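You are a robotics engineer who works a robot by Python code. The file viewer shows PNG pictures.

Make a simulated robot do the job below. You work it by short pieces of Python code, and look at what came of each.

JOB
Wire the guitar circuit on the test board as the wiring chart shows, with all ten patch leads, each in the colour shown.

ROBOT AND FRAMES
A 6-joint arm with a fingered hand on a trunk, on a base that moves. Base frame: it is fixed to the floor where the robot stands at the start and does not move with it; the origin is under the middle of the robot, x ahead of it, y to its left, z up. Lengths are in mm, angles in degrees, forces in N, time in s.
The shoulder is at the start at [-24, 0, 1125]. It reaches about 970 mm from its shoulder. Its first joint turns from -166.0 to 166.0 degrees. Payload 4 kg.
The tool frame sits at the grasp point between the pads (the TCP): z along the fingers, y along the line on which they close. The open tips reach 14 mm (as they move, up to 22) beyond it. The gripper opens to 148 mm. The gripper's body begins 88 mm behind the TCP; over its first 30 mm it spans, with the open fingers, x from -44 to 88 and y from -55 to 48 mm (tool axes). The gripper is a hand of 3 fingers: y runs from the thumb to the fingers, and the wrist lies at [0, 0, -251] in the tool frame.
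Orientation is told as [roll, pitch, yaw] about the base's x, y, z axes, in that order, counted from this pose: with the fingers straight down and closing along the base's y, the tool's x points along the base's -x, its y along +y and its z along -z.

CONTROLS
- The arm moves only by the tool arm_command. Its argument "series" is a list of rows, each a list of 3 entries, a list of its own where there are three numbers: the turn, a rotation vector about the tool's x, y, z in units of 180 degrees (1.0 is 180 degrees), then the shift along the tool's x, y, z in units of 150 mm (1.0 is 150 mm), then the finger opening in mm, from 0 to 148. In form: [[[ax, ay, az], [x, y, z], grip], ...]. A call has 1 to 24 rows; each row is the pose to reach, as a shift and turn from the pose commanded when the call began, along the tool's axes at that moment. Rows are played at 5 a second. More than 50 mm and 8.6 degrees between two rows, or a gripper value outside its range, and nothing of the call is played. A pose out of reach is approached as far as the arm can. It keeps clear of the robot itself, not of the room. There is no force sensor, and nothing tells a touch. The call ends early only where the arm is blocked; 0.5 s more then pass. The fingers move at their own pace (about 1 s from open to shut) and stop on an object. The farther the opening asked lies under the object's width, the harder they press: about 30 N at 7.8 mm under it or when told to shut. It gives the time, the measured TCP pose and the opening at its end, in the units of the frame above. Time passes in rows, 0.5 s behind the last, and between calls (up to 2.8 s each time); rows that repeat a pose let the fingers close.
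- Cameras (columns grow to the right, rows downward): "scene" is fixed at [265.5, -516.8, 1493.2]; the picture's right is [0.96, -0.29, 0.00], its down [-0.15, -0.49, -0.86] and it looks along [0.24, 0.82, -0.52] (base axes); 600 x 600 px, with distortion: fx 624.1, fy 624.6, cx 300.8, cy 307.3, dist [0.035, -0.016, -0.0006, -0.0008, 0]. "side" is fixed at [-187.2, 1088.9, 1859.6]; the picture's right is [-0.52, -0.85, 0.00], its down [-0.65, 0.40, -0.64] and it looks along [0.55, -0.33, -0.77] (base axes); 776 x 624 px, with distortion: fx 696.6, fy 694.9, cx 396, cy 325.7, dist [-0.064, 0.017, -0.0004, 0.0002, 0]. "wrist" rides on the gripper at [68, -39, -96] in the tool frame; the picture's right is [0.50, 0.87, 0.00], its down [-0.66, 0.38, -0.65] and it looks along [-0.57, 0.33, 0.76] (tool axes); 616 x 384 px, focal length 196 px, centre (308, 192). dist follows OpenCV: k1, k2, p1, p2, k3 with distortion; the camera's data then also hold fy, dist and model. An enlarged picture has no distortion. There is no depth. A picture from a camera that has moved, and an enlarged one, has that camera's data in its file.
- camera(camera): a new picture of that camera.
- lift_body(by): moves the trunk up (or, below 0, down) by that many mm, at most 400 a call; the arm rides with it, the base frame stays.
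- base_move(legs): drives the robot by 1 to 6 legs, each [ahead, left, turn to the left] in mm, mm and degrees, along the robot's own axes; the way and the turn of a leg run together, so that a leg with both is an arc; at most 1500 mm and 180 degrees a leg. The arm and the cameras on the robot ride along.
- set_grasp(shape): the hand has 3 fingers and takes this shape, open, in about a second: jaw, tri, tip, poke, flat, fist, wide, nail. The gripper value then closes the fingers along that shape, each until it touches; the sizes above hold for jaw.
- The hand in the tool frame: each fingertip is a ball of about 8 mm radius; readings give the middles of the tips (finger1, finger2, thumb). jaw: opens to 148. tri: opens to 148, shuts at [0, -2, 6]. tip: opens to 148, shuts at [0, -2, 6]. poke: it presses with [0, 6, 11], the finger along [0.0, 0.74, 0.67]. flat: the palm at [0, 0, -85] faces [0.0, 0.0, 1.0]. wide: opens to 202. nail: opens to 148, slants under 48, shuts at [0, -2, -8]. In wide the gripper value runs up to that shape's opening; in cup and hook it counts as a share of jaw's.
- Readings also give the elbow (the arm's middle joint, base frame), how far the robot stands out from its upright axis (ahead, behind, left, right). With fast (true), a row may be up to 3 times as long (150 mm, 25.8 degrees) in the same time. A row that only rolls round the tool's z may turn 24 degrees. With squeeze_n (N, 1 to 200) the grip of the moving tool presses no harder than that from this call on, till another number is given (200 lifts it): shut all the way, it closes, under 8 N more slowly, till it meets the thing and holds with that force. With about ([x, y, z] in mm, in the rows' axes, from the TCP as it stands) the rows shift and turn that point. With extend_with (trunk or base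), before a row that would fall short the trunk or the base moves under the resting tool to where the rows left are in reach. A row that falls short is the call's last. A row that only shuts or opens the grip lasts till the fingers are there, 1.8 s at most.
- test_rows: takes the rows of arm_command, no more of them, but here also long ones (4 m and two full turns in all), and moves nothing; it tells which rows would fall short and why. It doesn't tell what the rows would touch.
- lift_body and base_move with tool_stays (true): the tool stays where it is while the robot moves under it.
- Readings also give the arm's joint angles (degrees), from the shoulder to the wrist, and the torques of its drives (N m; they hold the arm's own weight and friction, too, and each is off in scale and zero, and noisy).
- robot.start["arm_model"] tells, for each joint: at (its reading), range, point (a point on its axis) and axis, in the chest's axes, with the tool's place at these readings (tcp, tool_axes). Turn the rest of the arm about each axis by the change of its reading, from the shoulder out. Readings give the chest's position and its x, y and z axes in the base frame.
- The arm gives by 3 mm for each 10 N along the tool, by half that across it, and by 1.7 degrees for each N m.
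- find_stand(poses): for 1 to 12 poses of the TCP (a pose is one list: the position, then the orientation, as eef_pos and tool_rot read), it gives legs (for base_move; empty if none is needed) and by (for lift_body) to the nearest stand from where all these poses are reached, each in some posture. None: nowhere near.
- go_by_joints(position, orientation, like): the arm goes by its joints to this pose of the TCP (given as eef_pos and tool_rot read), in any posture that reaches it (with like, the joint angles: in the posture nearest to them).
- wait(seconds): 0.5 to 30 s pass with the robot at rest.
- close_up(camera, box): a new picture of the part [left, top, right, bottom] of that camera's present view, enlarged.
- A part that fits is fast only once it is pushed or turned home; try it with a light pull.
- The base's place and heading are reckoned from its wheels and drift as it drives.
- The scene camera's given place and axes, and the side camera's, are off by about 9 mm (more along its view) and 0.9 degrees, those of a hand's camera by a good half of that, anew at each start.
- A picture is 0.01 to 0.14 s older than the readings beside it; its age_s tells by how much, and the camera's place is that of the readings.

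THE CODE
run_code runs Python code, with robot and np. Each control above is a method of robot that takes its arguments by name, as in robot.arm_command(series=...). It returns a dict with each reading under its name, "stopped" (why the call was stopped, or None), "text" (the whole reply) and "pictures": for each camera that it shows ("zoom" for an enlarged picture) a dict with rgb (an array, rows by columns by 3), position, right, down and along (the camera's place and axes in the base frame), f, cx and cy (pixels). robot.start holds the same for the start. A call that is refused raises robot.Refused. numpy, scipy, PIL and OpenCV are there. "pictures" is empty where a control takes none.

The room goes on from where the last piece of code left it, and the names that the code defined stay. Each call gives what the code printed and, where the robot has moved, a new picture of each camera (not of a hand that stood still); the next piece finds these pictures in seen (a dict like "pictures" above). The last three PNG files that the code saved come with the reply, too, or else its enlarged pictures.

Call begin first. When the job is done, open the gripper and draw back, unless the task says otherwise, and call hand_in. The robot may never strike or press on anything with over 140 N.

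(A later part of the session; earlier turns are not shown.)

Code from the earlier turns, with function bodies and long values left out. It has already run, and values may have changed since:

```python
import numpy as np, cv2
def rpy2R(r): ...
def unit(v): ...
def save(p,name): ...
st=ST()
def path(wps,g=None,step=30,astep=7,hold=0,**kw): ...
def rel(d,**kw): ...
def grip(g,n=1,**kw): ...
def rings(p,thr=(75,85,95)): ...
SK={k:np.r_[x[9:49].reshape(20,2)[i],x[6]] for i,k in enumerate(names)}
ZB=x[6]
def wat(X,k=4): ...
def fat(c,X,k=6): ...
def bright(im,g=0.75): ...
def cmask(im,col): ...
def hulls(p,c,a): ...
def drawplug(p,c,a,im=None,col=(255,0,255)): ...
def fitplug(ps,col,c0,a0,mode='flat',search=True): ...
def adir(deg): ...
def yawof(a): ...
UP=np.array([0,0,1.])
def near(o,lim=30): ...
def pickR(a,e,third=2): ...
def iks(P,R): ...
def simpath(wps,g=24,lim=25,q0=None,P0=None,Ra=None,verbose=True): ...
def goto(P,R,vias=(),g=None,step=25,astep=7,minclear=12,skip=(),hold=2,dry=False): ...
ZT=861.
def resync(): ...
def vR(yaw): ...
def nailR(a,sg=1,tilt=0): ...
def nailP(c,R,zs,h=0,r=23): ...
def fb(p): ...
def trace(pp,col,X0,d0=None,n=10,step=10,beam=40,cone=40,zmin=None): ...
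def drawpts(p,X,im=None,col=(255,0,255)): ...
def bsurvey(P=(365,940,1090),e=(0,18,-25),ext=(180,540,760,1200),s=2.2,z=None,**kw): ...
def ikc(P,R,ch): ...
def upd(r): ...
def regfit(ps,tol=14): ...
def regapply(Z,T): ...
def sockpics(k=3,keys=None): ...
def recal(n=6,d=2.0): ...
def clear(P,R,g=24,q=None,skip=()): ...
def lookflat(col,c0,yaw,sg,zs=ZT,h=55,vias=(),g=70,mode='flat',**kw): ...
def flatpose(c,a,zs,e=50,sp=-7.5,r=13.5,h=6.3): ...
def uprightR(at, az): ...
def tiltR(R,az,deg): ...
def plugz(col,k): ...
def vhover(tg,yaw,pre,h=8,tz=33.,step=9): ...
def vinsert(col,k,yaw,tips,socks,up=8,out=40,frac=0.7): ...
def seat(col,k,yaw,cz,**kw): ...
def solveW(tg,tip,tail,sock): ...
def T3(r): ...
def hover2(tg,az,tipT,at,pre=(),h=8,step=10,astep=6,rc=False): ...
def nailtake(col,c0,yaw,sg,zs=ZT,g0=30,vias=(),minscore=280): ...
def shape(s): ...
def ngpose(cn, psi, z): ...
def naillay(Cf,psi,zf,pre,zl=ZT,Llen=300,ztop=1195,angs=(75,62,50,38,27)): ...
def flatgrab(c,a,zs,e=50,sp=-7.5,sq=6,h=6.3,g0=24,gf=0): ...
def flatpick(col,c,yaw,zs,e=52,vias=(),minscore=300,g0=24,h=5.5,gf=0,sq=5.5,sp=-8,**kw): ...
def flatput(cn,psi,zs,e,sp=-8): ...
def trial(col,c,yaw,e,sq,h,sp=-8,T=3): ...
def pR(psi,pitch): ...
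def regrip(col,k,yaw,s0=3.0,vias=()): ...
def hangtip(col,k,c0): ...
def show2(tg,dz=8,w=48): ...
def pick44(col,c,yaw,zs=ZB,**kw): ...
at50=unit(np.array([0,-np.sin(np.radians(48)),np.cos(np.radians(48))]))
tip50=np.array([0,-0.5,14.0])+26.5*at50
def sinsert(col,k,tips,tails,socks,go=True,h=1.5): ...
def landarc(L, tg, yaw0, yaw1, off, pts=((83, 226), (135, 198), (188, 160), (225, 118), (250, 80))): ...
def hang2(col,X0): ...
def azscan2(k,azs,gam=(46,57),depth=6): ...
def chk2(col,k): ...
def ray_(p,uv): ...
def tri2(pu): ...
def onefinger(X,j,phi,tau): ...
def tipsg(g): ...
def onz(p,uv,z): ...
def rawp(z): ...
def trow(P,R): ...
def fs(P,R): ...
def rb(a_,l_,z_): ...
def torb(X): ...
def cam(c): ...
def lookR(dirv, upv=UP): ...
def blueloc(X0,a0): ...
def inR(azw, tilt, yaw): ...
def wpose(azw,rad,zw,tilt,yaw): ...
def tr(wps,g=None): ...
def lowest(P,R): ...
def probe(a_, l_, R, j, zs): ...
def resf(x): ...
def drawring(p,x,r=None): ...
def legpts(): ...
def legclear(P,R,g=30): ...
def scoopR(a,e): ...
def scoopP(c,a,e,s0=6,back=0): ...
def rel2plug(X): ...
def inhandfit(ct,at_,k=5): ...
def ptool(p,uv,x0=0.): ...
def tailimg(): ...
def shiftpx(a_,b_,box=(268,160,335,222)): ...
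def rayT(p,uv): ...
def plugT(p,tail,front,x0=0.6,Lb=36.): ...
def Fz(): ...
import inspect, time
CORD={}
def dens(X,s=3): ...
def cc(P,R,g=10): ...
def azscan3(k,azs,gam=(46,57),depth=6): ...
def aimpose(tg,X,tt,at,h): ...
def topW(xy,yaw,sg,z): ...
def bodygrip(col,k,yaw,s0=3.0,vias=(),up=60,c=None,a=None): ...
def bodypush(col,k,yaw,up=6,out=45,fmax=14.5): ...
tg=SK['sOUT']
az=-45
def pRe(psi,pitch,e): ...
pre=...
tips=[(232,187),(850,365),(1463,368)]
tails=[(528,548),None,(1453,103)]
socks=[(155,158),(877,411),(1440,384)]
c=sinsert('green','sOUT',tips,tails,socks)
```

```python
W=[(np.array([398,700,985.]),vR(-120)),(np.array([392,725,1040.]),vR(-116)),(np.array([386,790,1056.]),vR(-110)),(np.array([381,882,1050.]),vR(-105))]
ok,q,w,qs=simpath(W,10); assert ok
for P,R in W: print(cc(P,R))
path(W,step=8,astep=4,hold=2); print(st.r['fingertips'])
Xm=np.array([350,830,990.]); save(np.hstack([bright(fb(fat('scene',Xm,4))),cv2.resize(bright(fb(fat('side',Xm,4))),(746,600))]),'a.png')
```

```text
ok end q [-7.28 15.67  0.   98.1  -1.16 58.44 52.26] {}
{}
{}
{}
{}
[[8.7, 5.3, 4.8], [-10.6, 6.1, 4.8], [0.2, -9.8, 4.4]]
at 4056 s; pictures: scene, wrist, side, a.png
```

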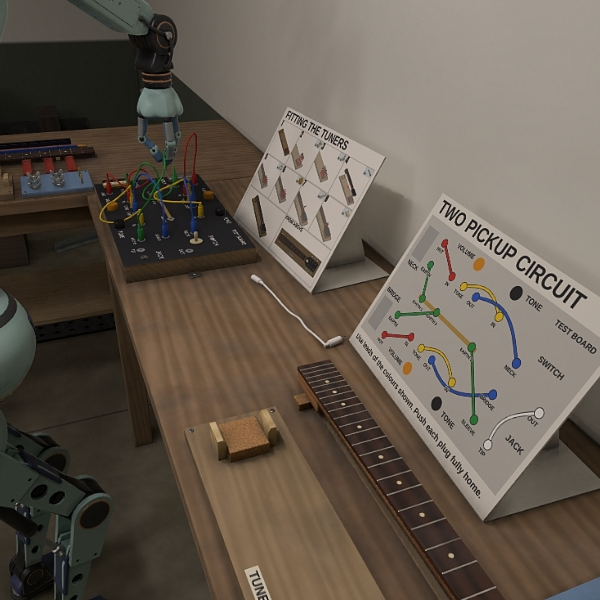

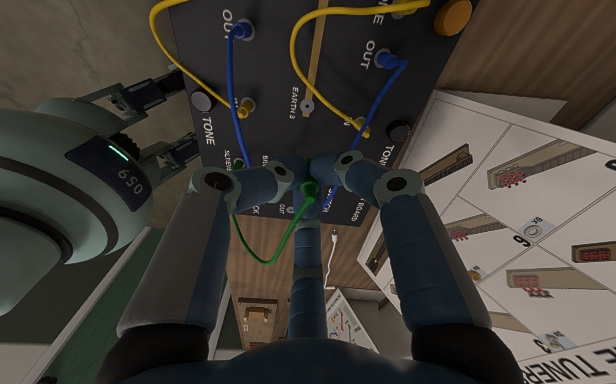

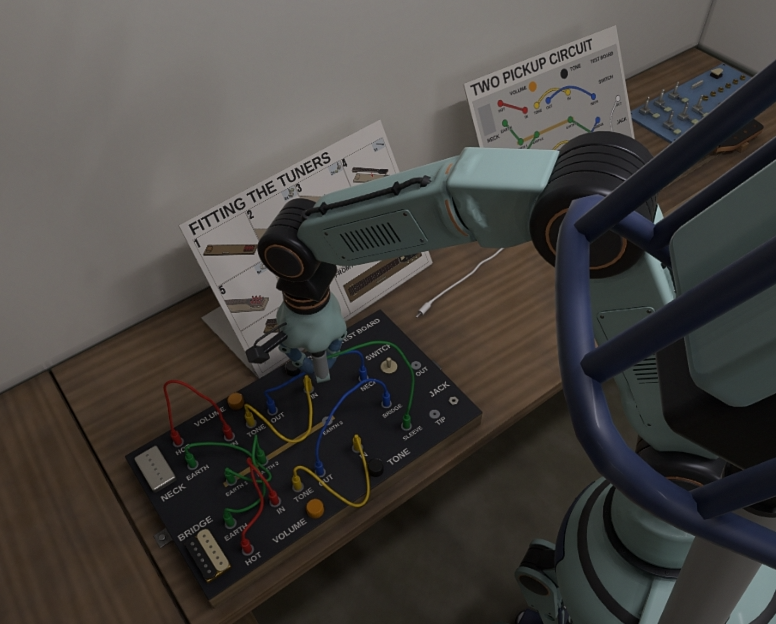

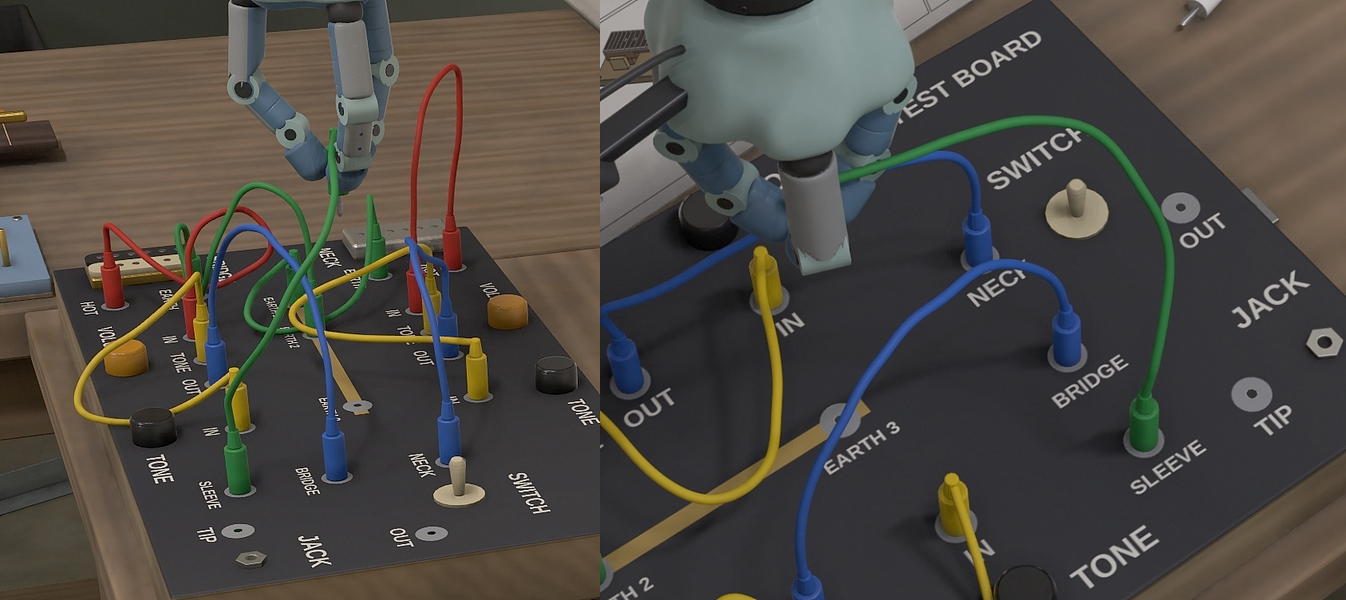

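```python
tg=SK['E3']
vhover(tg,-105,[(np.array([381,882,1000.]),vR(-105))],tz=35.,step=6)
```

```text
ok end q [ -7.1   23.21   0.   103.48  -1.35  45.53  52.42] {}
[[8.7, 5.3, 4.8], [-10.6, 6.1, 4.8], [0.2, -9.8, 4.4]]
recal [ 0.41  0.3  -0.21] [0.47 0.35 0.62] [ 0.07 -0.12 -0.56] [0. 0. 0.]
at 4063 s; pictures: scene, wrist, side, a.png
```

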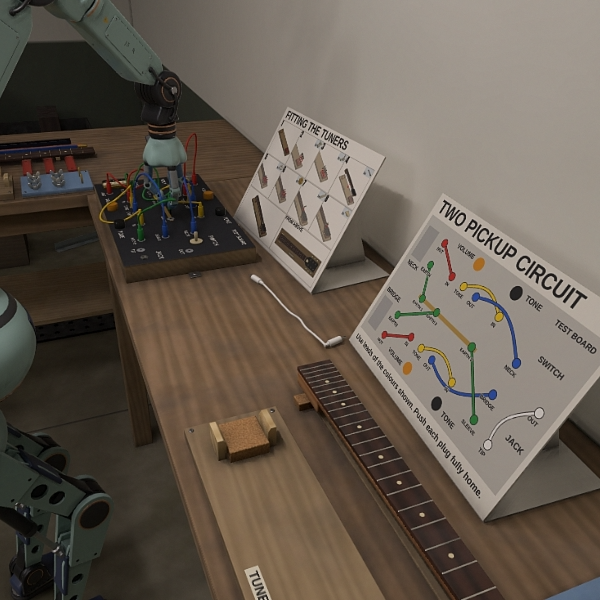

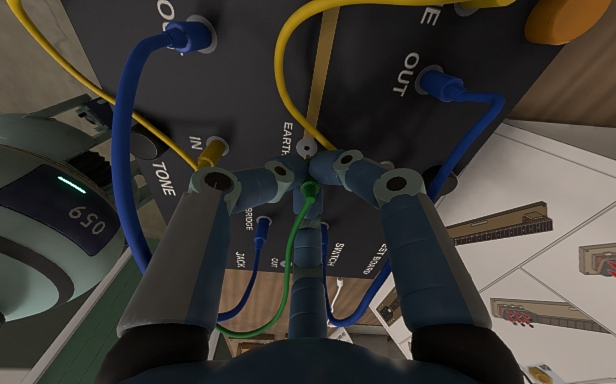

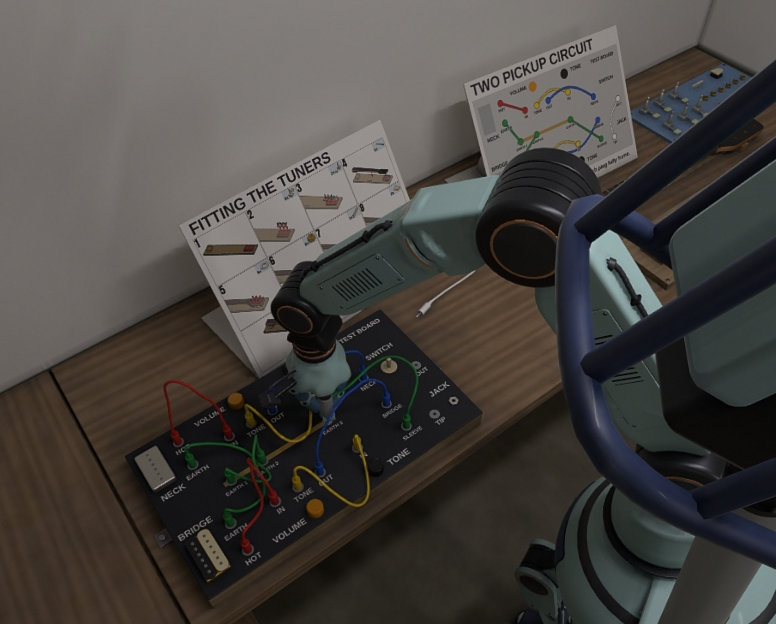

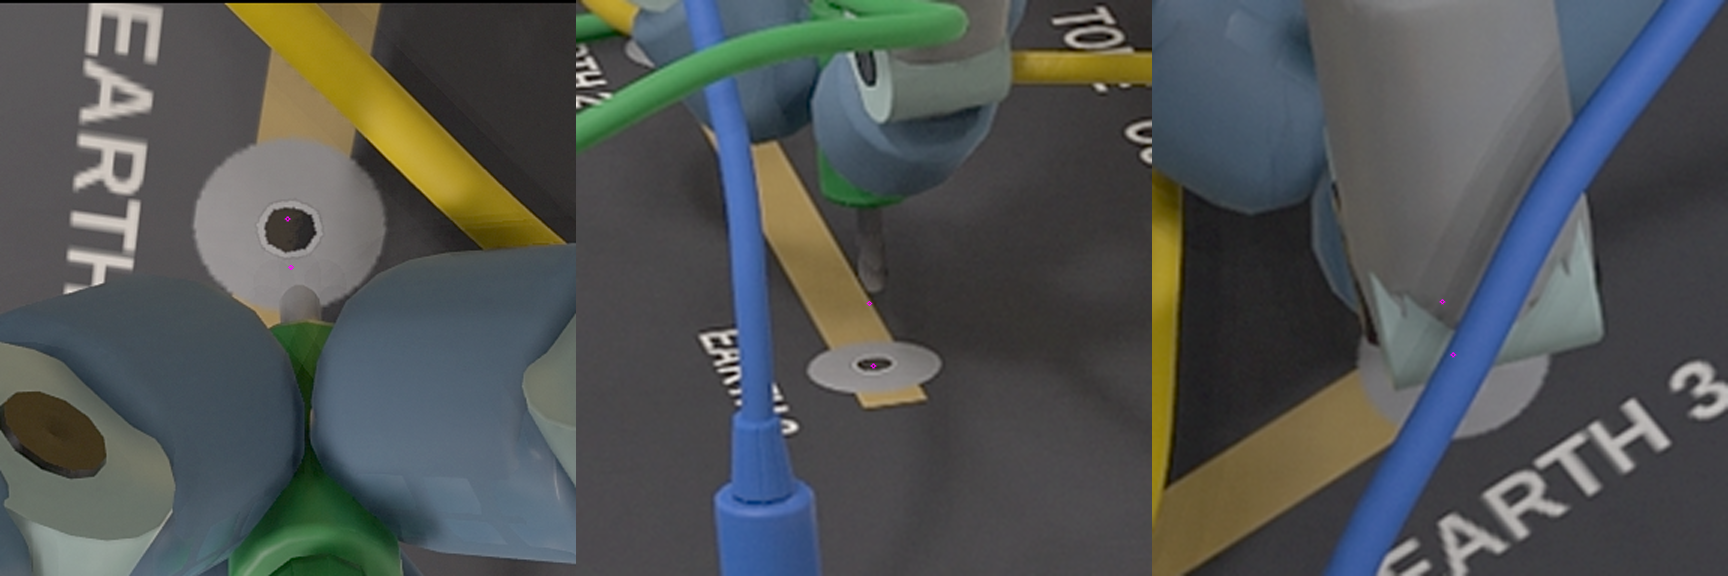

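```python
ok=vinsert('green','E3',-105,[(300,296),(875,292),None],[(290,228),(873,365),None],up=4,out=45); print(ok)
```

```text
tip-tg [ 1.01 -0.59 10.38] res [0.03 0.03] tip tool [-0.49  0.97 33.32] ang [-1.9 -1. ] world axis [ 0.03 -0.02 -1.  ]
2:1 4:2 6:4 8:5 10:6 12:8 14:10 16:12 18:11 20:13 22:15 [[8.6, 4.1, 4.3], [-10.1, 7.3, 3.7], [1.0, -8.8, 3.6]]
clear {}
  ok end q [ -7.08  24.29   0.   103.91  -1.38  44.01  52.46] {}
err [ 0.6  2.2 -0.1]
shut [[6.7, 3.0, 6.3], [-8.0, 5.2, 8.0], [-0.6, -6.6, 6.4]]
1.4:4 -0.9:7 -1.3:11 0.9:16 0.6:18 -0.9:23 [[7.3, 3.4, 6.0], [-8.0, 5.2, 8.0], [-0.6, -6.6, 6.4]]
open [[20.5, 11.6, 5.5], [-22.0, 11.8, 6.4], [0.1, -25.0, 5.7]] [-0.9  1.6 -0.1]
E3 centre [ 0.53  0.02 13.51] axis [ 0.02 -0.03 -1.  ] score 211
True
at 4089 s; pictures: scene, wrist, side, a.png
```

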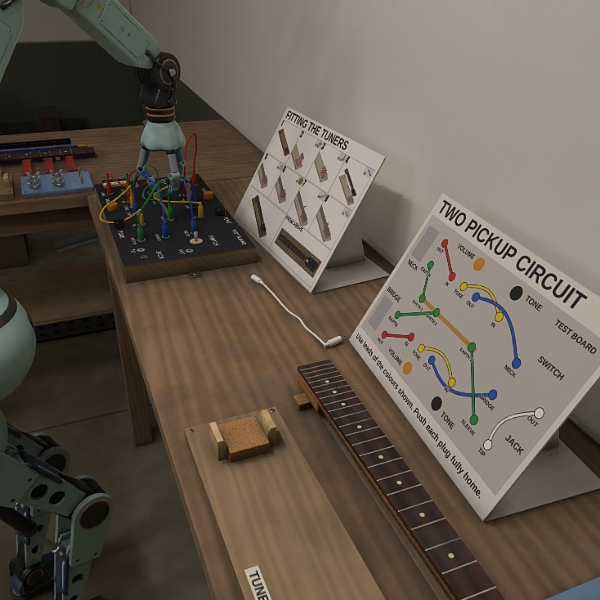

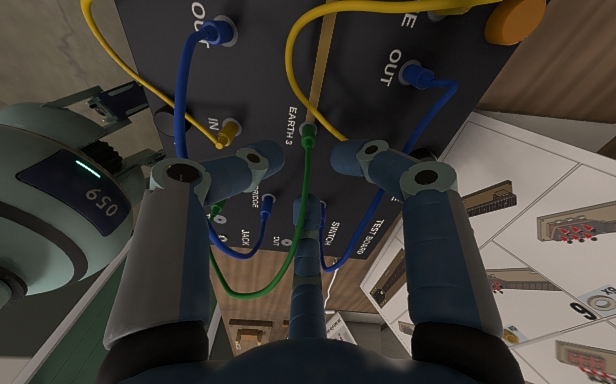

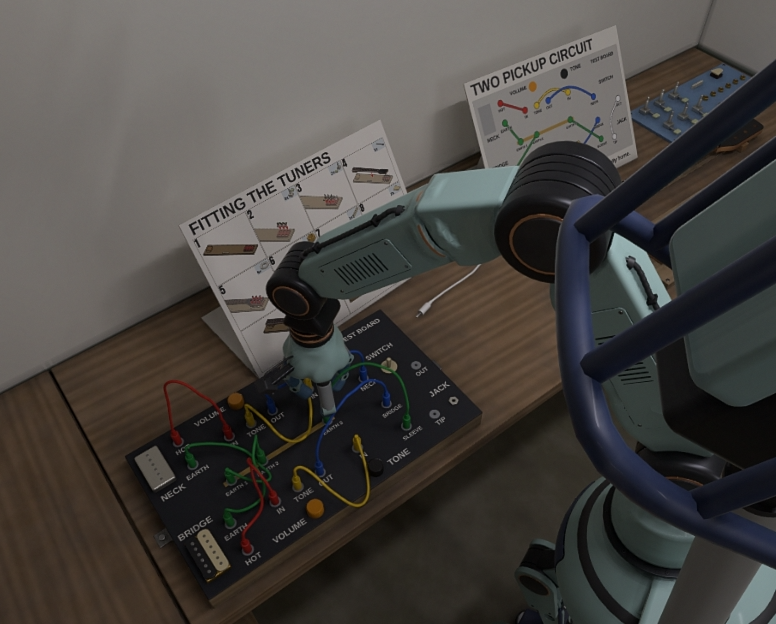

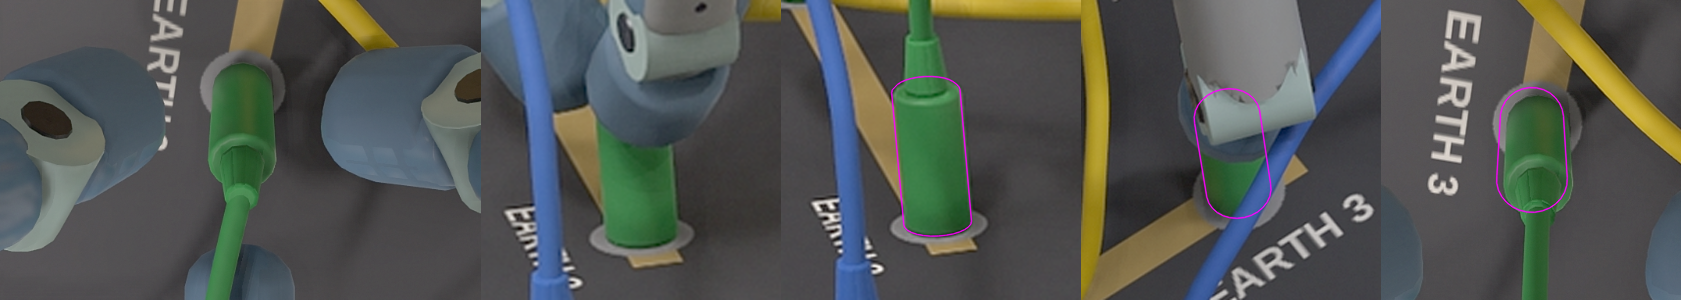

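```python
grip(24,2); rel([0,0,120],step=8,hold=1)
T=bsurvey(P=(370,760,1120),e=(0,15,-25),ext=(210,620,480,1000),s=1.8); save(T[1],'b.png')
Xm=np.array([350,810,960.]); pp=[wat(Xm,1.8),fb(fat('side',Xm,4)),fb(fat('scene',Xm,5))]
for name,col,k0 in (('grn','green','SLEEVE'),('blueB','blue','sBRIDGE'),('blueN','blue','sNECK')):
    r=trace(pp,col,SK[k0]+[0,0,37],UP,n=24,step=10,cone=45); CORD[name]=np.array(r[0] if isinstance(r,tuple) else r); print(name,CORD[name][::2].round().astype(int).tolist())
ims=[]
for p in pp:
    im=None
    for k in ('grn','blueB','blueN'): im=drawpts(p,CORD[k],im)
    ims.append(cv2.resize(im,(int(im.shape[1]*450/im.shape[0]),450)))
save(np.hstack(ims),'a.png')
for k,col in (('E3','green'),('SLEEVE','green'),('sBRIDGE','blue'),('sNECK','blue')): chk2(col,k)
for k in ('TIP','sOUT'): azscan3(k,range(-180,180,20))
```

```text
ok end q [ 12.47   8.49   0.    98.19  11.95  77.23 -51.92] {}
grn [[305, 779, 938], [305, 776, 958], [315, 774, 975], [326, 773, 991], [339, 778, 1006], [350, 791, 1017], [363, 805, 1021], [374, 822, 1019], [379, 839, 1011], [382, 854, 998], [382, 867, 983], [381, 875, 964], [381, 880, 945]]
blueB [[358, 784, 938], [359, 788, 958], [359, 797, 975], [356, 809, 991], [354, 826, 1001], [345, 841, 1011], [339, 860, 1015], [331, 877, 1015], [324, 895, 1007], [318, 910, 996], [313, 923, 982], [309, 930, 964], [306, 934, 944]]
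blueN [[422, 790, 938], [420, 790, 958], [419, 795, 977], [416, 806, 993], [414, 823, 1004], [416, 843, 1007], [418, 862, 1002], [419, 881, 997], [419, 900, 992], [425, 917, 982], [433, 930, 970], [443, 945, 961], [446, 956, 944]]
E3 centre [ 0.3 -0.1 13.3] axis [ 0.01 -0.   -1.  ] score 276
SLEEVE centre [-0.2 -0.5 13.3] axis [ 0.  0. -1.] score 339
sBRIDGE centre [ 0.  -0.3 13.3] axis [ 0.    0.01 -1.  ] score 332
sNECK centre [ 0.2 -0.  13.8] axis [-0.01 -0.   -1.  ] score 304
TIP -180 (None, {}, {}) (None, {}, {})
TIP -160 (None, {}, {}) (None, {}, {})
TIP -140 (None, {}, {}) (None, {}, {})
TIP -120 (None, {}, {}) (None, {}, {})
TIP -100 ([84, 51, -168], {}, {}) (None, {}, {})
TIP -80 ([63, 57, -163], {}, {}) ([64, 67, -170], {}, {})
TIP -60 ([47, 64, -161], {}, {}) ([49, 73, -166], {}, {})
TIP -40 ([34, 71, -162], {}, {}) ([36, 81, -165], {}, {})
TIP -20 ([23, 78, -166], {}, {'grn': 9}) ([24, 88, -168], {}, {})
TIP 0 (None, {'plugs': 17}, {'grn': -6}) (None, {'switch': 12, 'plugs': 18}, {'grn': 5})
TIP 20 (None, {'plugs': 15}, {'blueN': 11, 'grn': -8}) (None, {'plugs': 12}, {'blueB': 8, 'blueN': -9, 'grn': -7})
TIP 40 (None, {'plugs': -10}, {'blueB': -7, 'blueN': 3, 'grn': -25}) (None, {'plugs': -9, 'switch': 8}, {'blueB': -9, 'blueN': -25, 'grn': -13})
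TIP 60 ([-18, 79, 167], {'plugs': 5}, {'blueB': -23, 'blueN': -20, 'grn': -28}) ([-19, 90, 168], {'plugs': -8}, {'blueB': -36, 'blueN': -16, 'grn': -26})
TIP 80 ([-28, 73, 162], {'plugs': -8}, {'blueB': -12, 'blueN': 12, 'grn': -9}) ([-30, 83, 165], {'plugs': -9}, {'blueB': -24, 'yelB': 12, 'grn': 5})
TIP 100 ([-40, 66, 160], {'plugs': -2}, {'blueB': 7, 'grn': -9}) ([-43, 76, 164], {'plugs': -2}, {'grn': 1})
TIP 120 ([-55, 58, 161], {'plugs': 14}, {'yelB': 12, 'grn': -8}) ([-57, 68, 167], {'plugs': -8}, {'yelB': -9, 'grn': -6})
TIP 140 ([-74, 52, 165], {'plugs': 15}, {'grn': -6}) (None, {'plugs': 11, 'knobs': 13}, {'yelB': 2, 'grn': -5})
TIP 160 (None, {'plugs': 16}, {'grn': 5}) (None, {'plugs': 15}, {'grn': 8})
sOUT -180 (None, {'plugs': 17}, {'grn': 1}) (None, {'plugs': 4}, {'grn': 3})
sOUT -160 (None, {}, {}) (None, {}, {})
sOUT -140 (None, {}, {}) (None, {}, {})
sOUT -120 ([98, 47, -161], {}, {}) ([103, 61, -172], {}, {})
sOUT -100 ([74, 54, -154], {}, {}) ([78, 65, -163], {}, {})
sOUT -80 ([56, 63, -152], {}, {}) ([59, 73, -158], {}, {})
sOUT -60 ([42, 73, -153], {}, {}) ([45, 83, -157], {}, {})
sOUT -40 ([30, 83, -158], {}, {}) ([33, 93, -159], {}, {})
sOUT -20 ([20, 90, -165], {}, {}) ([22, 102, -164], {'switch': 20}, {})
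sOUT 0 (None, {}, {}) (None, {'tchart': 6, 'switch': 17}, {})
sOUT 20 (None, {'switch': 16}, {}) (None, {'tchart': 7, 'switch': 12}, {})
sOUT 40 ([-12, 93, 167], {'switch': 3}, {}) ([-14, 106, 166], {'switch': 2}, {})
sOUT 60 ([-22, 86, 158], {'switch': -8, 'plugs': 10}, {'blueN': 2}) ([-25, 97, 159], {'switch': -9, 'plugs': 8}, {'blueN': -3})
sOUT 80 ([-33, 77, 153], {'plugs': -2, 'switch': 2}, {'blueN': -19, 'grn': 3}) ([-36, 87, 155], {'plugs': -8, 'switch': 2}, {'blueN': -39, 'grn': 3})
sOUT 100 ([-45, 66, 150], {'plugs': 10, 'switch': 15}, {'blueB': -6, 'blueN': -2, 'grn': -27}) ([-49, 76, 155], {'plugs': 9, 'switch': 11}, {'blueB': -21, 'blueN': -7, 'grn': -34})
sOUT 120 ([-61, 56, 151], {'plugs': -3}, {'blueB': -8, 'blueN': 10, 'grn': -40}) ([-66, 66, 159], {'plugs': -9, 'switch': 17}, {'blueB': -24, 'grn': -20})
sOUT 140 ([-83, 47, 156], {'plugs': 18}, {'blueB': -4, 'grn': -18}) ([-88, 59, 167], {'plugs': 0, 'switch': 20}, {'blueB': 12, 'grn': -24})
sOUT 160 ([-114, 42, 167], {}, {'grn': 6}) (None, {'plugs': 8}, {'grn': -1})
at 4098 s; pictures: scene, wrist, side, b.png, a.png
```

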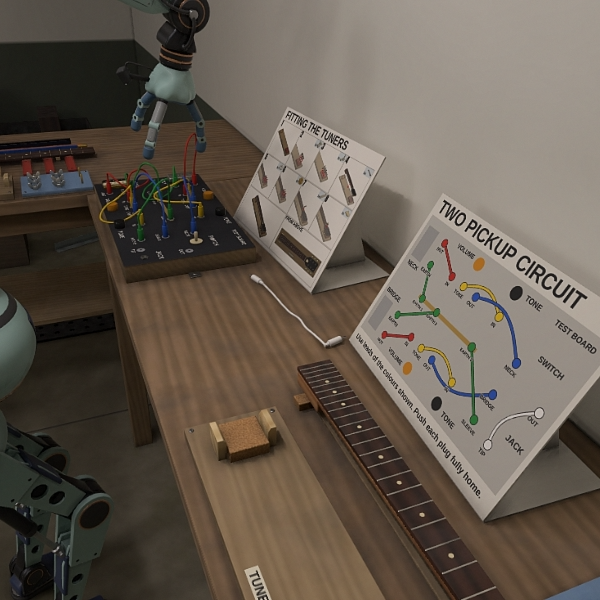

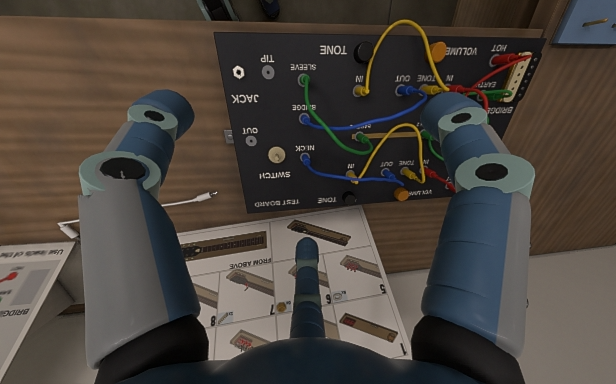

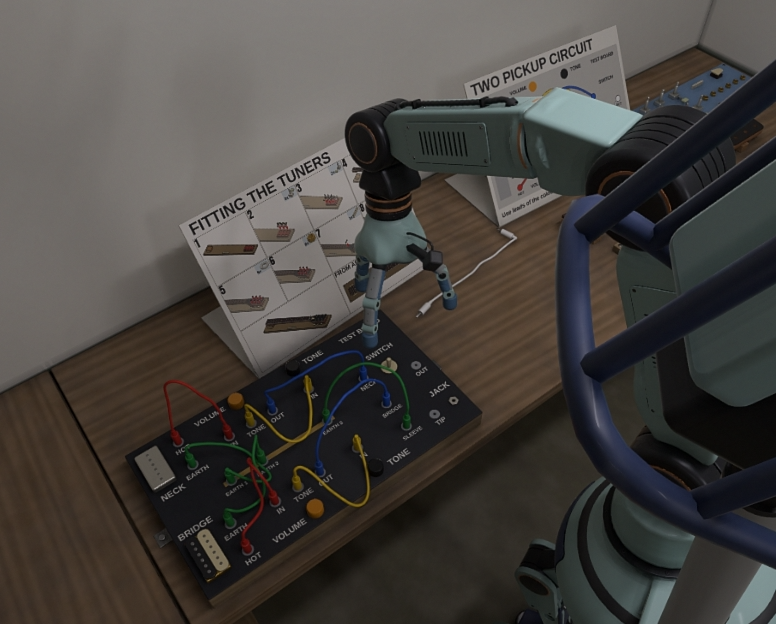

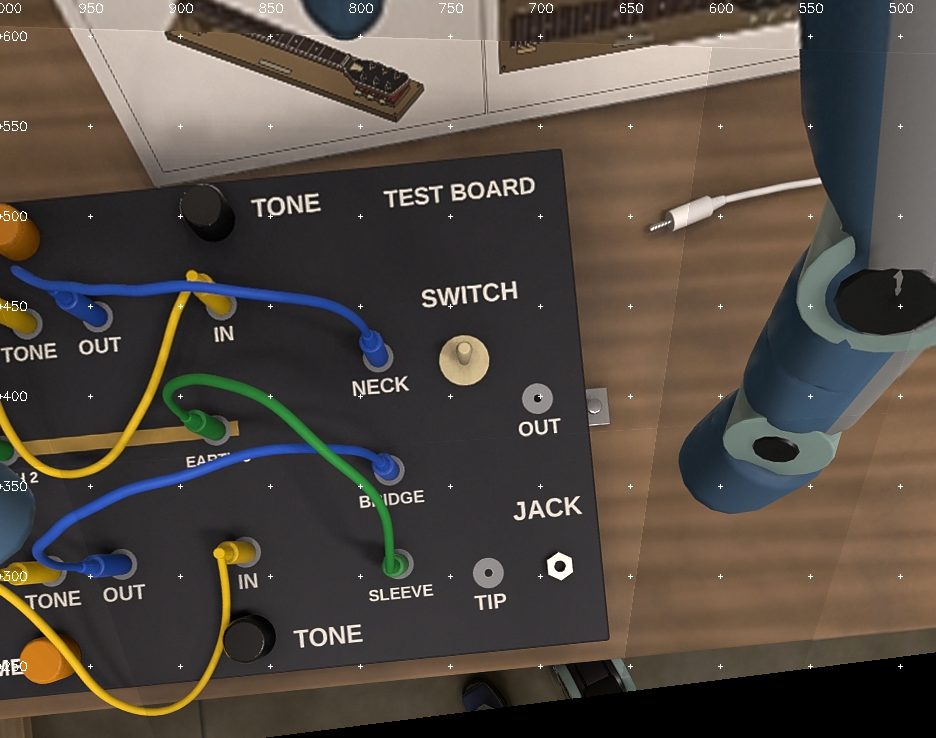

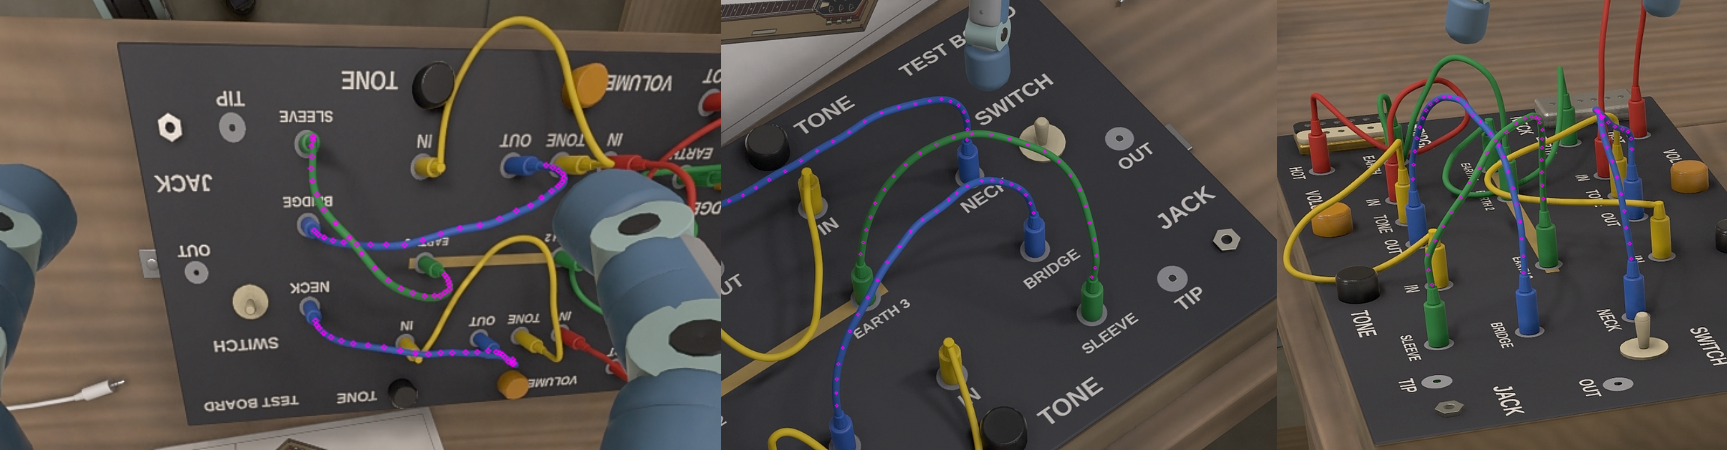

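```python
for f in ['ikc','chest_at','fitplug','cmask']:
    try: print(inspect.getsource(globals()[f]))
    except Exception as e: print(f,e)
print({k:v for k,v in st.r.items() if k not in('pictures','text')})
def slantpose(k,az,g_,depth=6):
    at=np.array([0,-np.sin(np.radians(g_)),np.cos(np.radians(g_))]); tt=np.array([0,-0.5,13.5])+26.5*at
    Rv=uprightR(at,az); return SK[k]-UP*depth-Rv@tt,Rv
for az in (140,150,160,170):
    for g_ in (46,57):
        P,R=slantpose('TIP',az,g_); print(az,g_,{k:(round(v[0]),v[1]) for k,v in near(clear(P,R,10),25).items()},cc(P,R))
```

```text
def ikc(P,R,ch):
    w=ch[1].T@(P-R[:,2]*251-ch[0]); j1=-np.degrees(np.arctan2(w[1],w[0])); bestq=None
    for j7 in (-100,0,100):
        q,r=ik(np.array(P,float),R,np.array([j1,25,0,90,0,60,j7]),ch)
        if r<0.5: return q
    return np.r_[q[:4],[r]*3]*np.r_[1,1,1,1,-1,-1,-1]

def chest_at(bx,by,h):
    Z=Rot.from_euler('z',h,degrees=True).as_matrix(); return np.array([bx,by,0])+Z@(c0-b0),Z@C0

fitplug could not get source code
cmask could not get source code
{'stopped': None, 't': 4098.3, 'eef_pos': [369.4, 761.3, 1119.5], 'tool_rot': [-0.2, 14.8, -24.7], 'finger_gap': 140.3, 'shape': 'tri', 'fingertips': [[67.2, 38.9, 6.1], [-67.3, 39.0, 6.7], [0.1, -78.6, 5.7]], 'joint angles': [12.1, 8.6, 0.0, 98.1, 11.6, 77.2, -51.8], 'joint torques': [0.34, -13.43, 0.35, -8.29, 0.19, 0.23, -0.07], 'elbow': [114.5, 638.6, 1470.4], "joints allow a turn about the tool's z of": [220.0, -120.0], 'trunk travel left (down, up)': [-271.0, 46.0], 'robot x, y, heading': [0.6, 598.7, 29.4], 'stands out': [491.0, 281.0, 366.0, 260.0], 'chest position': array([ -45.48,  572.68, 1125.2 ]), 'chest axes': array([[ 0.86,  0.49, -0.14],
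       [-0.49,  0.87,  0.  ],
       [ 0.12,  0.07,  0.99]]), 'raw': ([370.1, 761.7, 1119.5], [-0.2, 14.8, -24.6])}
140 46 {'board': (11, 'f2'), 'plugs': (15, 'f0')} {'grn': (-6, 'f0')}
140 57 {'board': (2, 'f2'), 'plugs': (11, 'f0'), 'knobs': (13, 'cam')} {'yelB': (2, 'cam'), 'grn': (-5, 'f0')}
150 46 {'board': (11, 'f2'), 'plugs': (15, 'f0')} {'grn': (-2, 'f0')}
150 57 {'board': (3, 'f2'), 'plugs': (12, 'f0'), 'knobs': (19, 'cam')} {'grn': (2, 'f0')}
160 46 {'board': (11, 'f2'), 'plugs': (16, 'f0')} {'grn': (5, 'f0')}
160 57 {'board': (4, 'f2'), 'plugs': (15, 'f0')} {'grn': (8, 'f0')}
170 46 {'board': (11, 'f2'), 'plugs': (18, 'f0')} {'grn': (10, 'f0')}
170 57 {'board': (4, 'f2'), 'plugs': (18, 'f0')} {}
at 4098 s; pictures: none, as the robot has not moved
```

```python
cp=np.array(st.r['chest position']); ca=np.array(st.r['chest axes']).T
print(ikc(st.P,st.R,(cp,ca)),st.q)
for d in ((0,0),(-80,0),(0,-100),(-60,-100),(-60,-160)):
    ch=(cp+[*d,0],ca); o=[]
    for az in (150,160):
        for g_ in (46,57): o.append(ikc(*slantpose('TIP',az,g_),ch)[[3,4,5,6]].round().astype(int).tolist())
    o2=[ikc(*slantpose('sOUT',-35,g_),ch)[[3,4,5,6]].round().astype(int).tolist() for g_ in (46,57)]
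    o3=ikc(np.array([521,598,870.]),vR(0),ch)[[0,3]].round()
    print(d,o,o2,o3)
```

```text
[ 12.09   8.51   0.    98.2   11.62  77.15 -51.8 ] [ 12.1   8.6   0.   98.1  11.6  77.2 -51.8]
(0, 0) [[146, -87, 50, 169], [143, -13, -13, -13], [147, -18, -18, -18], [147, -23, -23, -23]] [[87, 28, 85, -159], [80, 31, 96, -160]] [29. 96.]
(-80, 0) [[137, 88, -46, -20], [138, 84, -59, -8], [143, 73, -44, -15], [144, 69, -59, -3]] [[63, 28, 96, -153], [51, 32, 109, -152]] [29. 74.]
(0, -100) [[131, -72, 54, 158], [129, -75, 65, 167], [137, -83, 51, 161], [136, -86, 62, 171]] [[85, 33, 83, -152], [78, 37, 93, -153]] [18. 93.]
(-60, -100) [[125, -75, 52, 152], [125, -80, 63, 162], [131, 93, -48, -25], [132, 88, -60, -14]] [[67, 32, 91, -147], [58, 38, 102, -147]] [19. 77.]
(-60, -160) [[115, -68, 56, 146], [114, -74, 66, 155], [122, 101, -51, -32], [122, -85, 62, 159]] [[63, 35, 90, -142], [53, 41, 101, -142]] [14. 73.]
at 4098 s; pictures: none, as the robot has not moved
```

```python
ps=sockpics(5,keys=['TIP','sOUT']); Z,T=regfit(ps)
r=robot.base_move(legs=[[-76,-95,0]]); print(r['stopped'],r['robot x, y, heading']); upd(r); resync(); recal(4)
goto([350,730,1090],rpy2R([0,15,-25]),g=140)
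ps=sockpics(5,keys=['TIP','sOUT']); Z,T=regfit(ps)
```

```text
n 2 shift [-1.2  -0.35  0.  ] deg 0.08 scale 0.9978 res [0.1 0.1]
None [-20.2, 476.5, 29.4]
recal [-0.15 -0.9   0.25] [0.29 0.14 0.29] [0. 0. 0.] [0. 0. 0.]
  ok end q [  1.78  15.11   0.    93.31  12.66  73.36 -42.01] {}
n 2 shift [-2.42  2.35  0.  ] deg 0.12 scale 0.9998 res [0. 0.]
at 4104 s; pictures: scene, wrist, side, 4649_zoom.png, 4656_zoom.png, 4657_zoom.png
```

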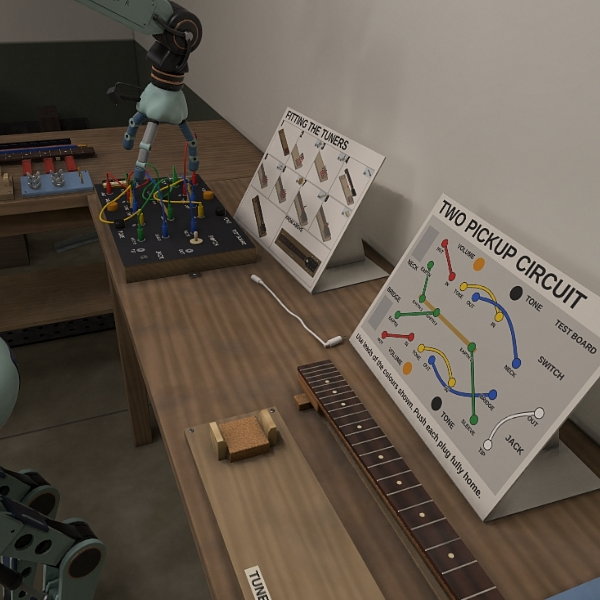

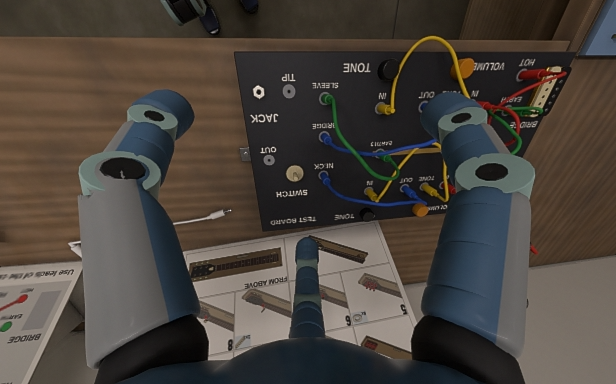

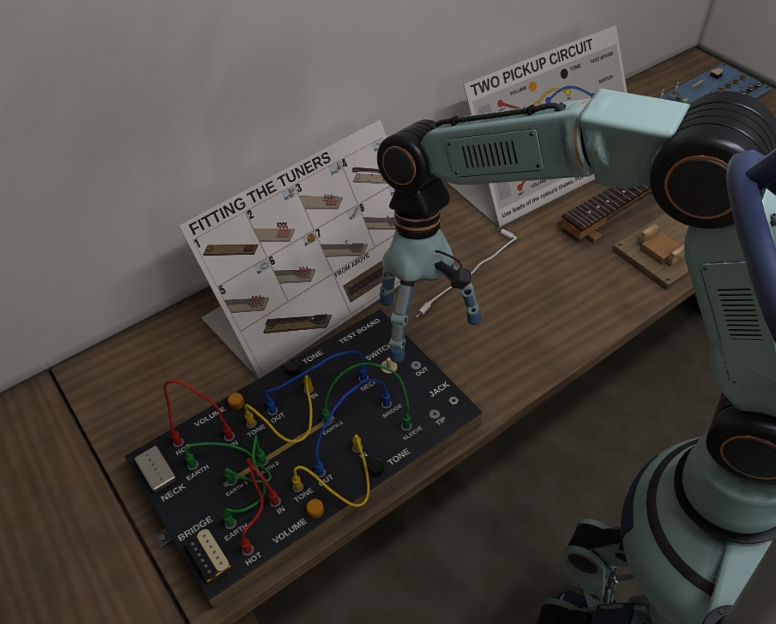

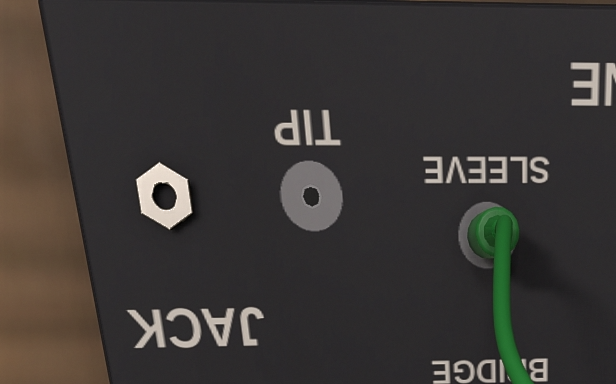

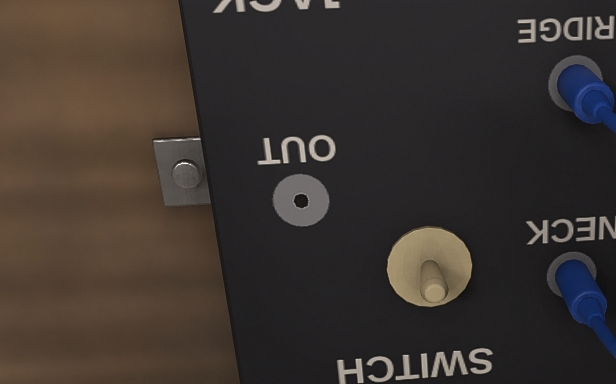

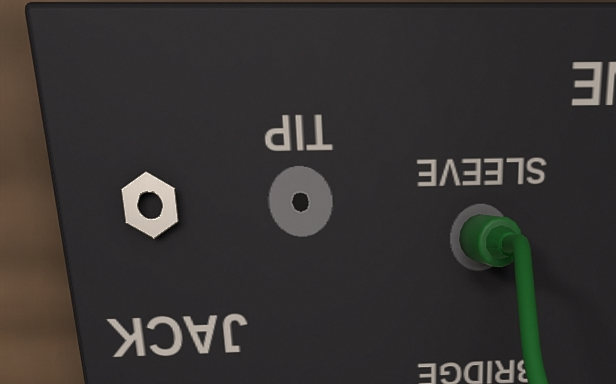

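```python
def reg_avg(keys,n=4):
    D=[]
    for i in range(n):
        rel([3*(-1)**i,2*(-1)**(i//2),0],hold=1)
        for k in keys:
            p=wat(SK[k],5); cand=[onz(p,uv,ZB) for uv,sz in rings(p)]; cand=[X for X in cand if np.linalg.norm(X-SK[k])<10]
            if cand: D.append(SK[k]-cand[0])
    D=np.array(D); print('shift',D.mean(0).round(2),'sd',D.std(0).round(2),len(D)); return D.mean(0)
regapply(Z,T); d=reg_avg(['TIP','sOUT']); regapply(np.eye(3),d)
goto([480,600,1040],vR(20),g=70); shape('nail')
cW,aW,s=lookflat('white',(521,598),108,1,g=70)
p=wat(cW,4); m=cmask(p['rgb'],'white'); print(m.dtype,m.min(),m.max())
mm=m.astype(float); mm=(255*(mm-mm.min())/(mm.max()-mm.min())).astype(np.uint8)
save(np.hstack([drawplug(p,cW,aW),np.dstack([mm]*3)]),'a.png')
```

```text
shift [ 1.31 -0.43  0.  ] sd [0.7  0.13 0.  ] 8
  ok end q [ 16.06  22.11   0.    89.8    2.49  60.56 -97.59] {}
  ok end q [16.63 37.66  0.   84.42  2.91 50.43 -6.78] {}
plug [523.12 599.19 867.  ] yaw 111.3 score 316 {'table': (3.2, 'f0'), 'board': (13.4, 'f0')} q [16.6 37.4  0.  84.9  2.6 50.1 -6.7]
float32 -1.0 1.0
at 4114 s; pictures: scene, wrist, side, a.png
```

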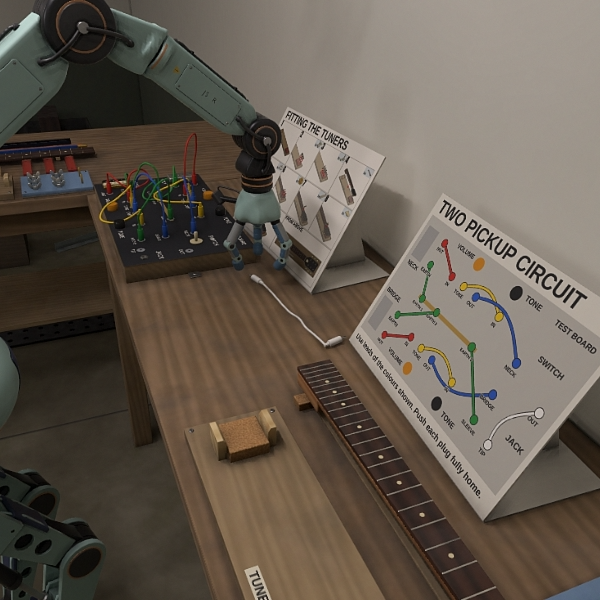

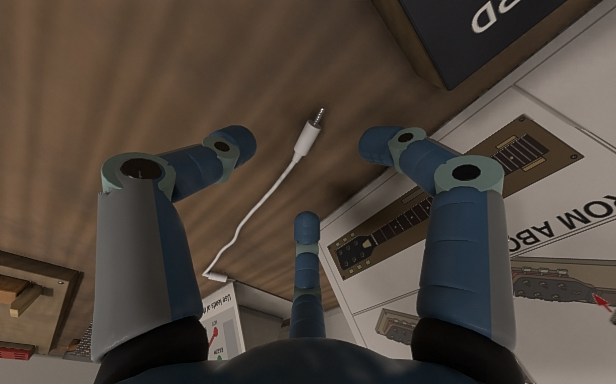

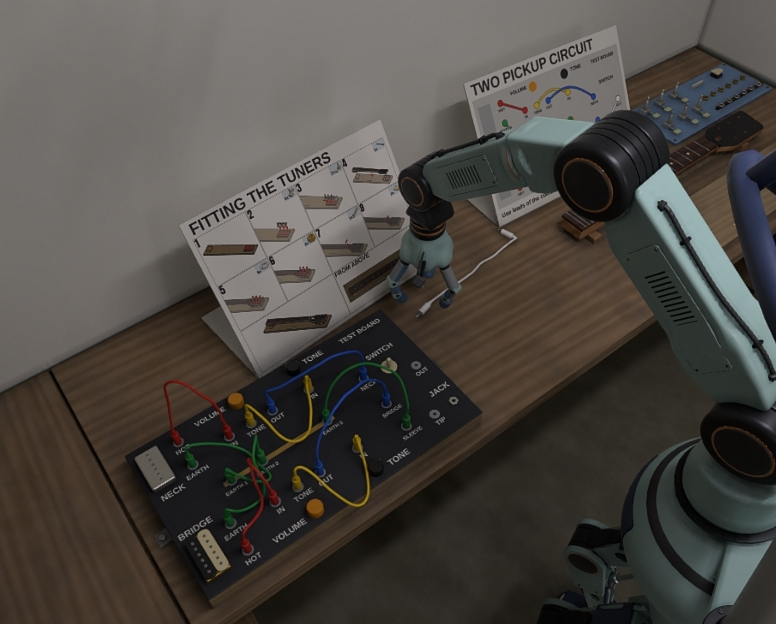

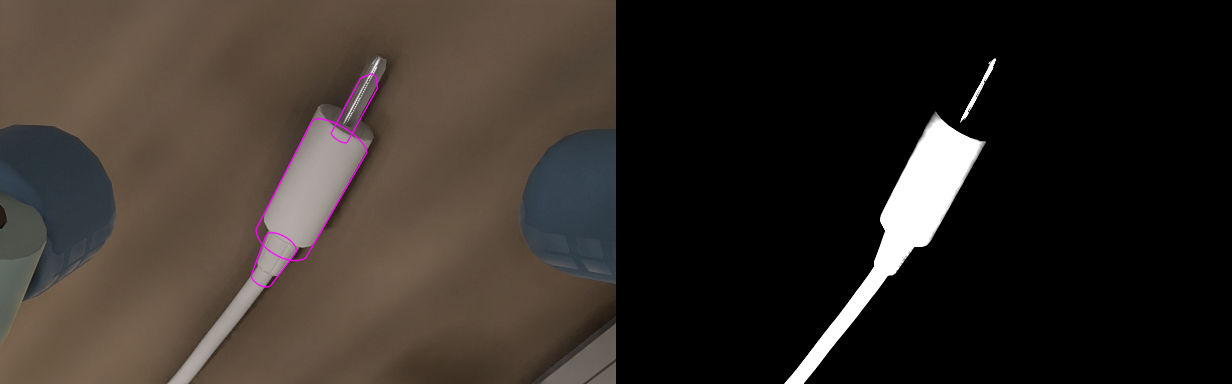

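```python
from scipy.ndimage import map_coordinates
from scipy.optimize import minimize as _mini
def _grads(p,sig):
    im=np.log(p['rgb'].astype(np.float32)+12); ch=np.dstack([im.mean(2),(im[...,0]-im[...,2])*1.2]); g=cv2.GaussianBlur(ch,(0,0),sig)
    return cv2.Sobel(g,cv2.CV_32F,1,0,ksize=3)/8*sig*2.5,cv2.Sobel(g,cv2.CV_32F,0,1,ksize=3)/8*sig*2.5
def _samp(h,n):
    h=np.asarray(h,float).reshape(-1,2); e=np.roll(h,-1,0)-h; L_=np.linalg.norm(e,axis=1)+1e-9; cs=np.r_[0,np.cumsum(L_)]; t=(np.arange(n)+0.5)/n*cs[-1]; i=np.searchsorted(cs,t)-1
    return h[i]+e[i]*((t-cs[i])/L_[i])[:,None],np.c_[e[i,1],-e[i,0]]/L_[i][:,None]
def _escore(p,G,c,a,nh=3):
    hs=hulls(p,c,a); s=0; body=np.asarray(hs[0],np.float32).reshape(-1,1,2)
    for j,h in enumerate(hs[:nh]):
        X,n=_samp(h,(70,24,28)[j])
        if j: 
            k=np.array([cv2.pointPolygonTest(body,(float(x),float(y)),False)<0 for x,y in X]); X,n=X[k],n[k]
        if not len(X): continue
        v=[map_coordinates(G[0][...,q],[X[:,1],X[:,0]],order=1)*n[:,0]+map_coordinates(G[1][...,q],[X[:,1],X[:,0]],order=1)*n[:,1] for q in (0,1)]
        s+=np.tanh(np.hypot(*v)/0.3).sum()
    return s
def edgefit(ps,c,a,mode='flat',nh=3):
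    c=np.array(c,float); a=unit(a); u=unit(np.cross(a,UP if abs(a[2])<0.8 else [1,0,0.])); v=np.cross(a,u)
    def ca(x): 
        if mode=='flat': return c+a*x[0]+u*x[1],unit(a+u*x[2]/25)
        return c+a*x[0]+u*x[1]+v*x[3],unit(a+u*x[2]/25+v*x[4]/25)
    n=3 if mode=='flat' else 5; best_=None
    sc=[p['f']/np.linalg.norm(c-p['position']) for p in ps]
    Gs=[[_grads(p,max(1.0,sg*k)) for p,k in zip(ps,sc)] for sg in (0.7,0.3)]
    for s0 in (-1.5,0.5,2.5,4.5):
        x=np.zeros(n); x[0]=s0
        for G,stp in zip(Gs,(0.9,0.35)):
            r=_mini(lambda x:-sum(_escore(p,g,*ca(x),nh) for p,g in zip(ps,G)),x,method='Nelder-Mead',options=dict(initial_simplex=np.vstack([x,x+np.eye(n)*stp]),xatol=0.05,fatol=0.05,maxfev=220)); x=r.x
        if best_ is None or r.fun<best_[0]: best_=(r.fun,x)
    return (*ca(best_[1]),-best_[0])
t_=time.time(); c2,a2,s2=edgefit([p],cW,aW); print(c2,yawof(a2),s2,(c2-cW)@aW,time.time()-t_); save(drawplug(p,c2,a2),'a.png')
if '_fitplug0' not in globals(): _fitplug0=fitplug
def fitplug(ps,col,c0,a0,mode='flat',search=True):
    c,a,s=_fitplug0(ps,col,c0,a0,mode,search)
    if col=='white' and mode=='flat': c,a,_=edgefit(ps,c,a,mode)
    return c,a,s
```

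```text
[521.92 602.17 867.  ] 111.61223865676916 92.60838416962667 3.2153348046469445 0.556861400604248
at 4114 s; pictures: a.png
```

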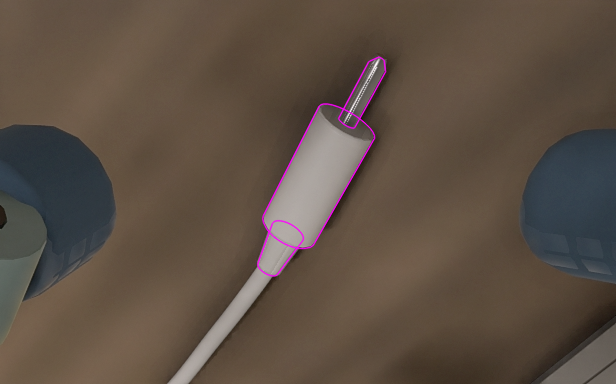

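```python
R=nailR(a2,1); st.ng=(c2.copy(),yawof(a2),nailP(c2,R,ZT,0),R,1)
for xy in ((352,697),(345,697)):
  for psi in (130,140):
    Pn,Rn=ngpose(xy,psi,907); Pp,Rp=flatpose(np.r_[xy,907.],adir(psi),ZB,44)
    print(xy,psi,{k:round(v[0]) for k,v in near(clear(Pn,Rn,30),30).items()},cc(Pn,Rn,30),'| pick',{k:round(v[0]) for k,v in near(clear(Pp,Rp,24),30).items()},[q[[3,4,5,6]].round().tolist() for q in iks(Pp,Rp) if q[5]>0])
c,a=nailtake('white',c2[:2],yawof(a2),1,minscore=250)
```

```text
(352, 697) 130 {'board': 4, 'plugs': 11} {'blueB': (13, 'f0')} | pick {'board': 1, 'switch': 28} [[100.0, 44.0, 70.0, 30.0]]
(352, 697) 140 {'board': 4, 'plugs': 19} {} | pick {'board': 1, 'switch': 20} [[94.0, 38.0, 75.0, 28.0]]
(345, 697) 130 {'board': 4, 'plugs': 15} {} | pick {'board': 1} [[102.0, 44.0, 69.0, 29.0]]
(345, 697) 140 {'board': 4, 'plugs': 14} {'grn': (15, 'f0')} | pick {'board': 1, 'switch': 22} [[95.0, 38.0, 74.0, 28.0]]
  ok end q [16.2  37.89  0.   83.92  2.83 50.68 -9.91] {}
plug [523.43 602.59 867.  ] yaw 111.7 score 293 {'table': (3.2, 'f0'), 'board': (10.1, 'f0')} q [16.1 37.6  0.  84.6  2.5 50.2 -9.5]
recal [-0.5   1.14  0.55] [0.54 0.41 0.46] [-0.11 -0.26 -0.16] [0. 0. 0.]
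down [ 0.21 -1.83 -0.35] [6.36 7.39 7.06]
shut 15.4 [[11.0, 7.2, -9.6], [-9.7, 6.4, -10.2], [0.3, -15.7, -8.5]] [ 0.21 -1.73 -0.55]
lifted [[11.0, 7.2, -9.6], [-9.7, 6.4, -10.2], [0.3, -15.7, -8.5]] 15.4
at 4125 s; pictures: scene, wrist, side, a.png, b.png
```

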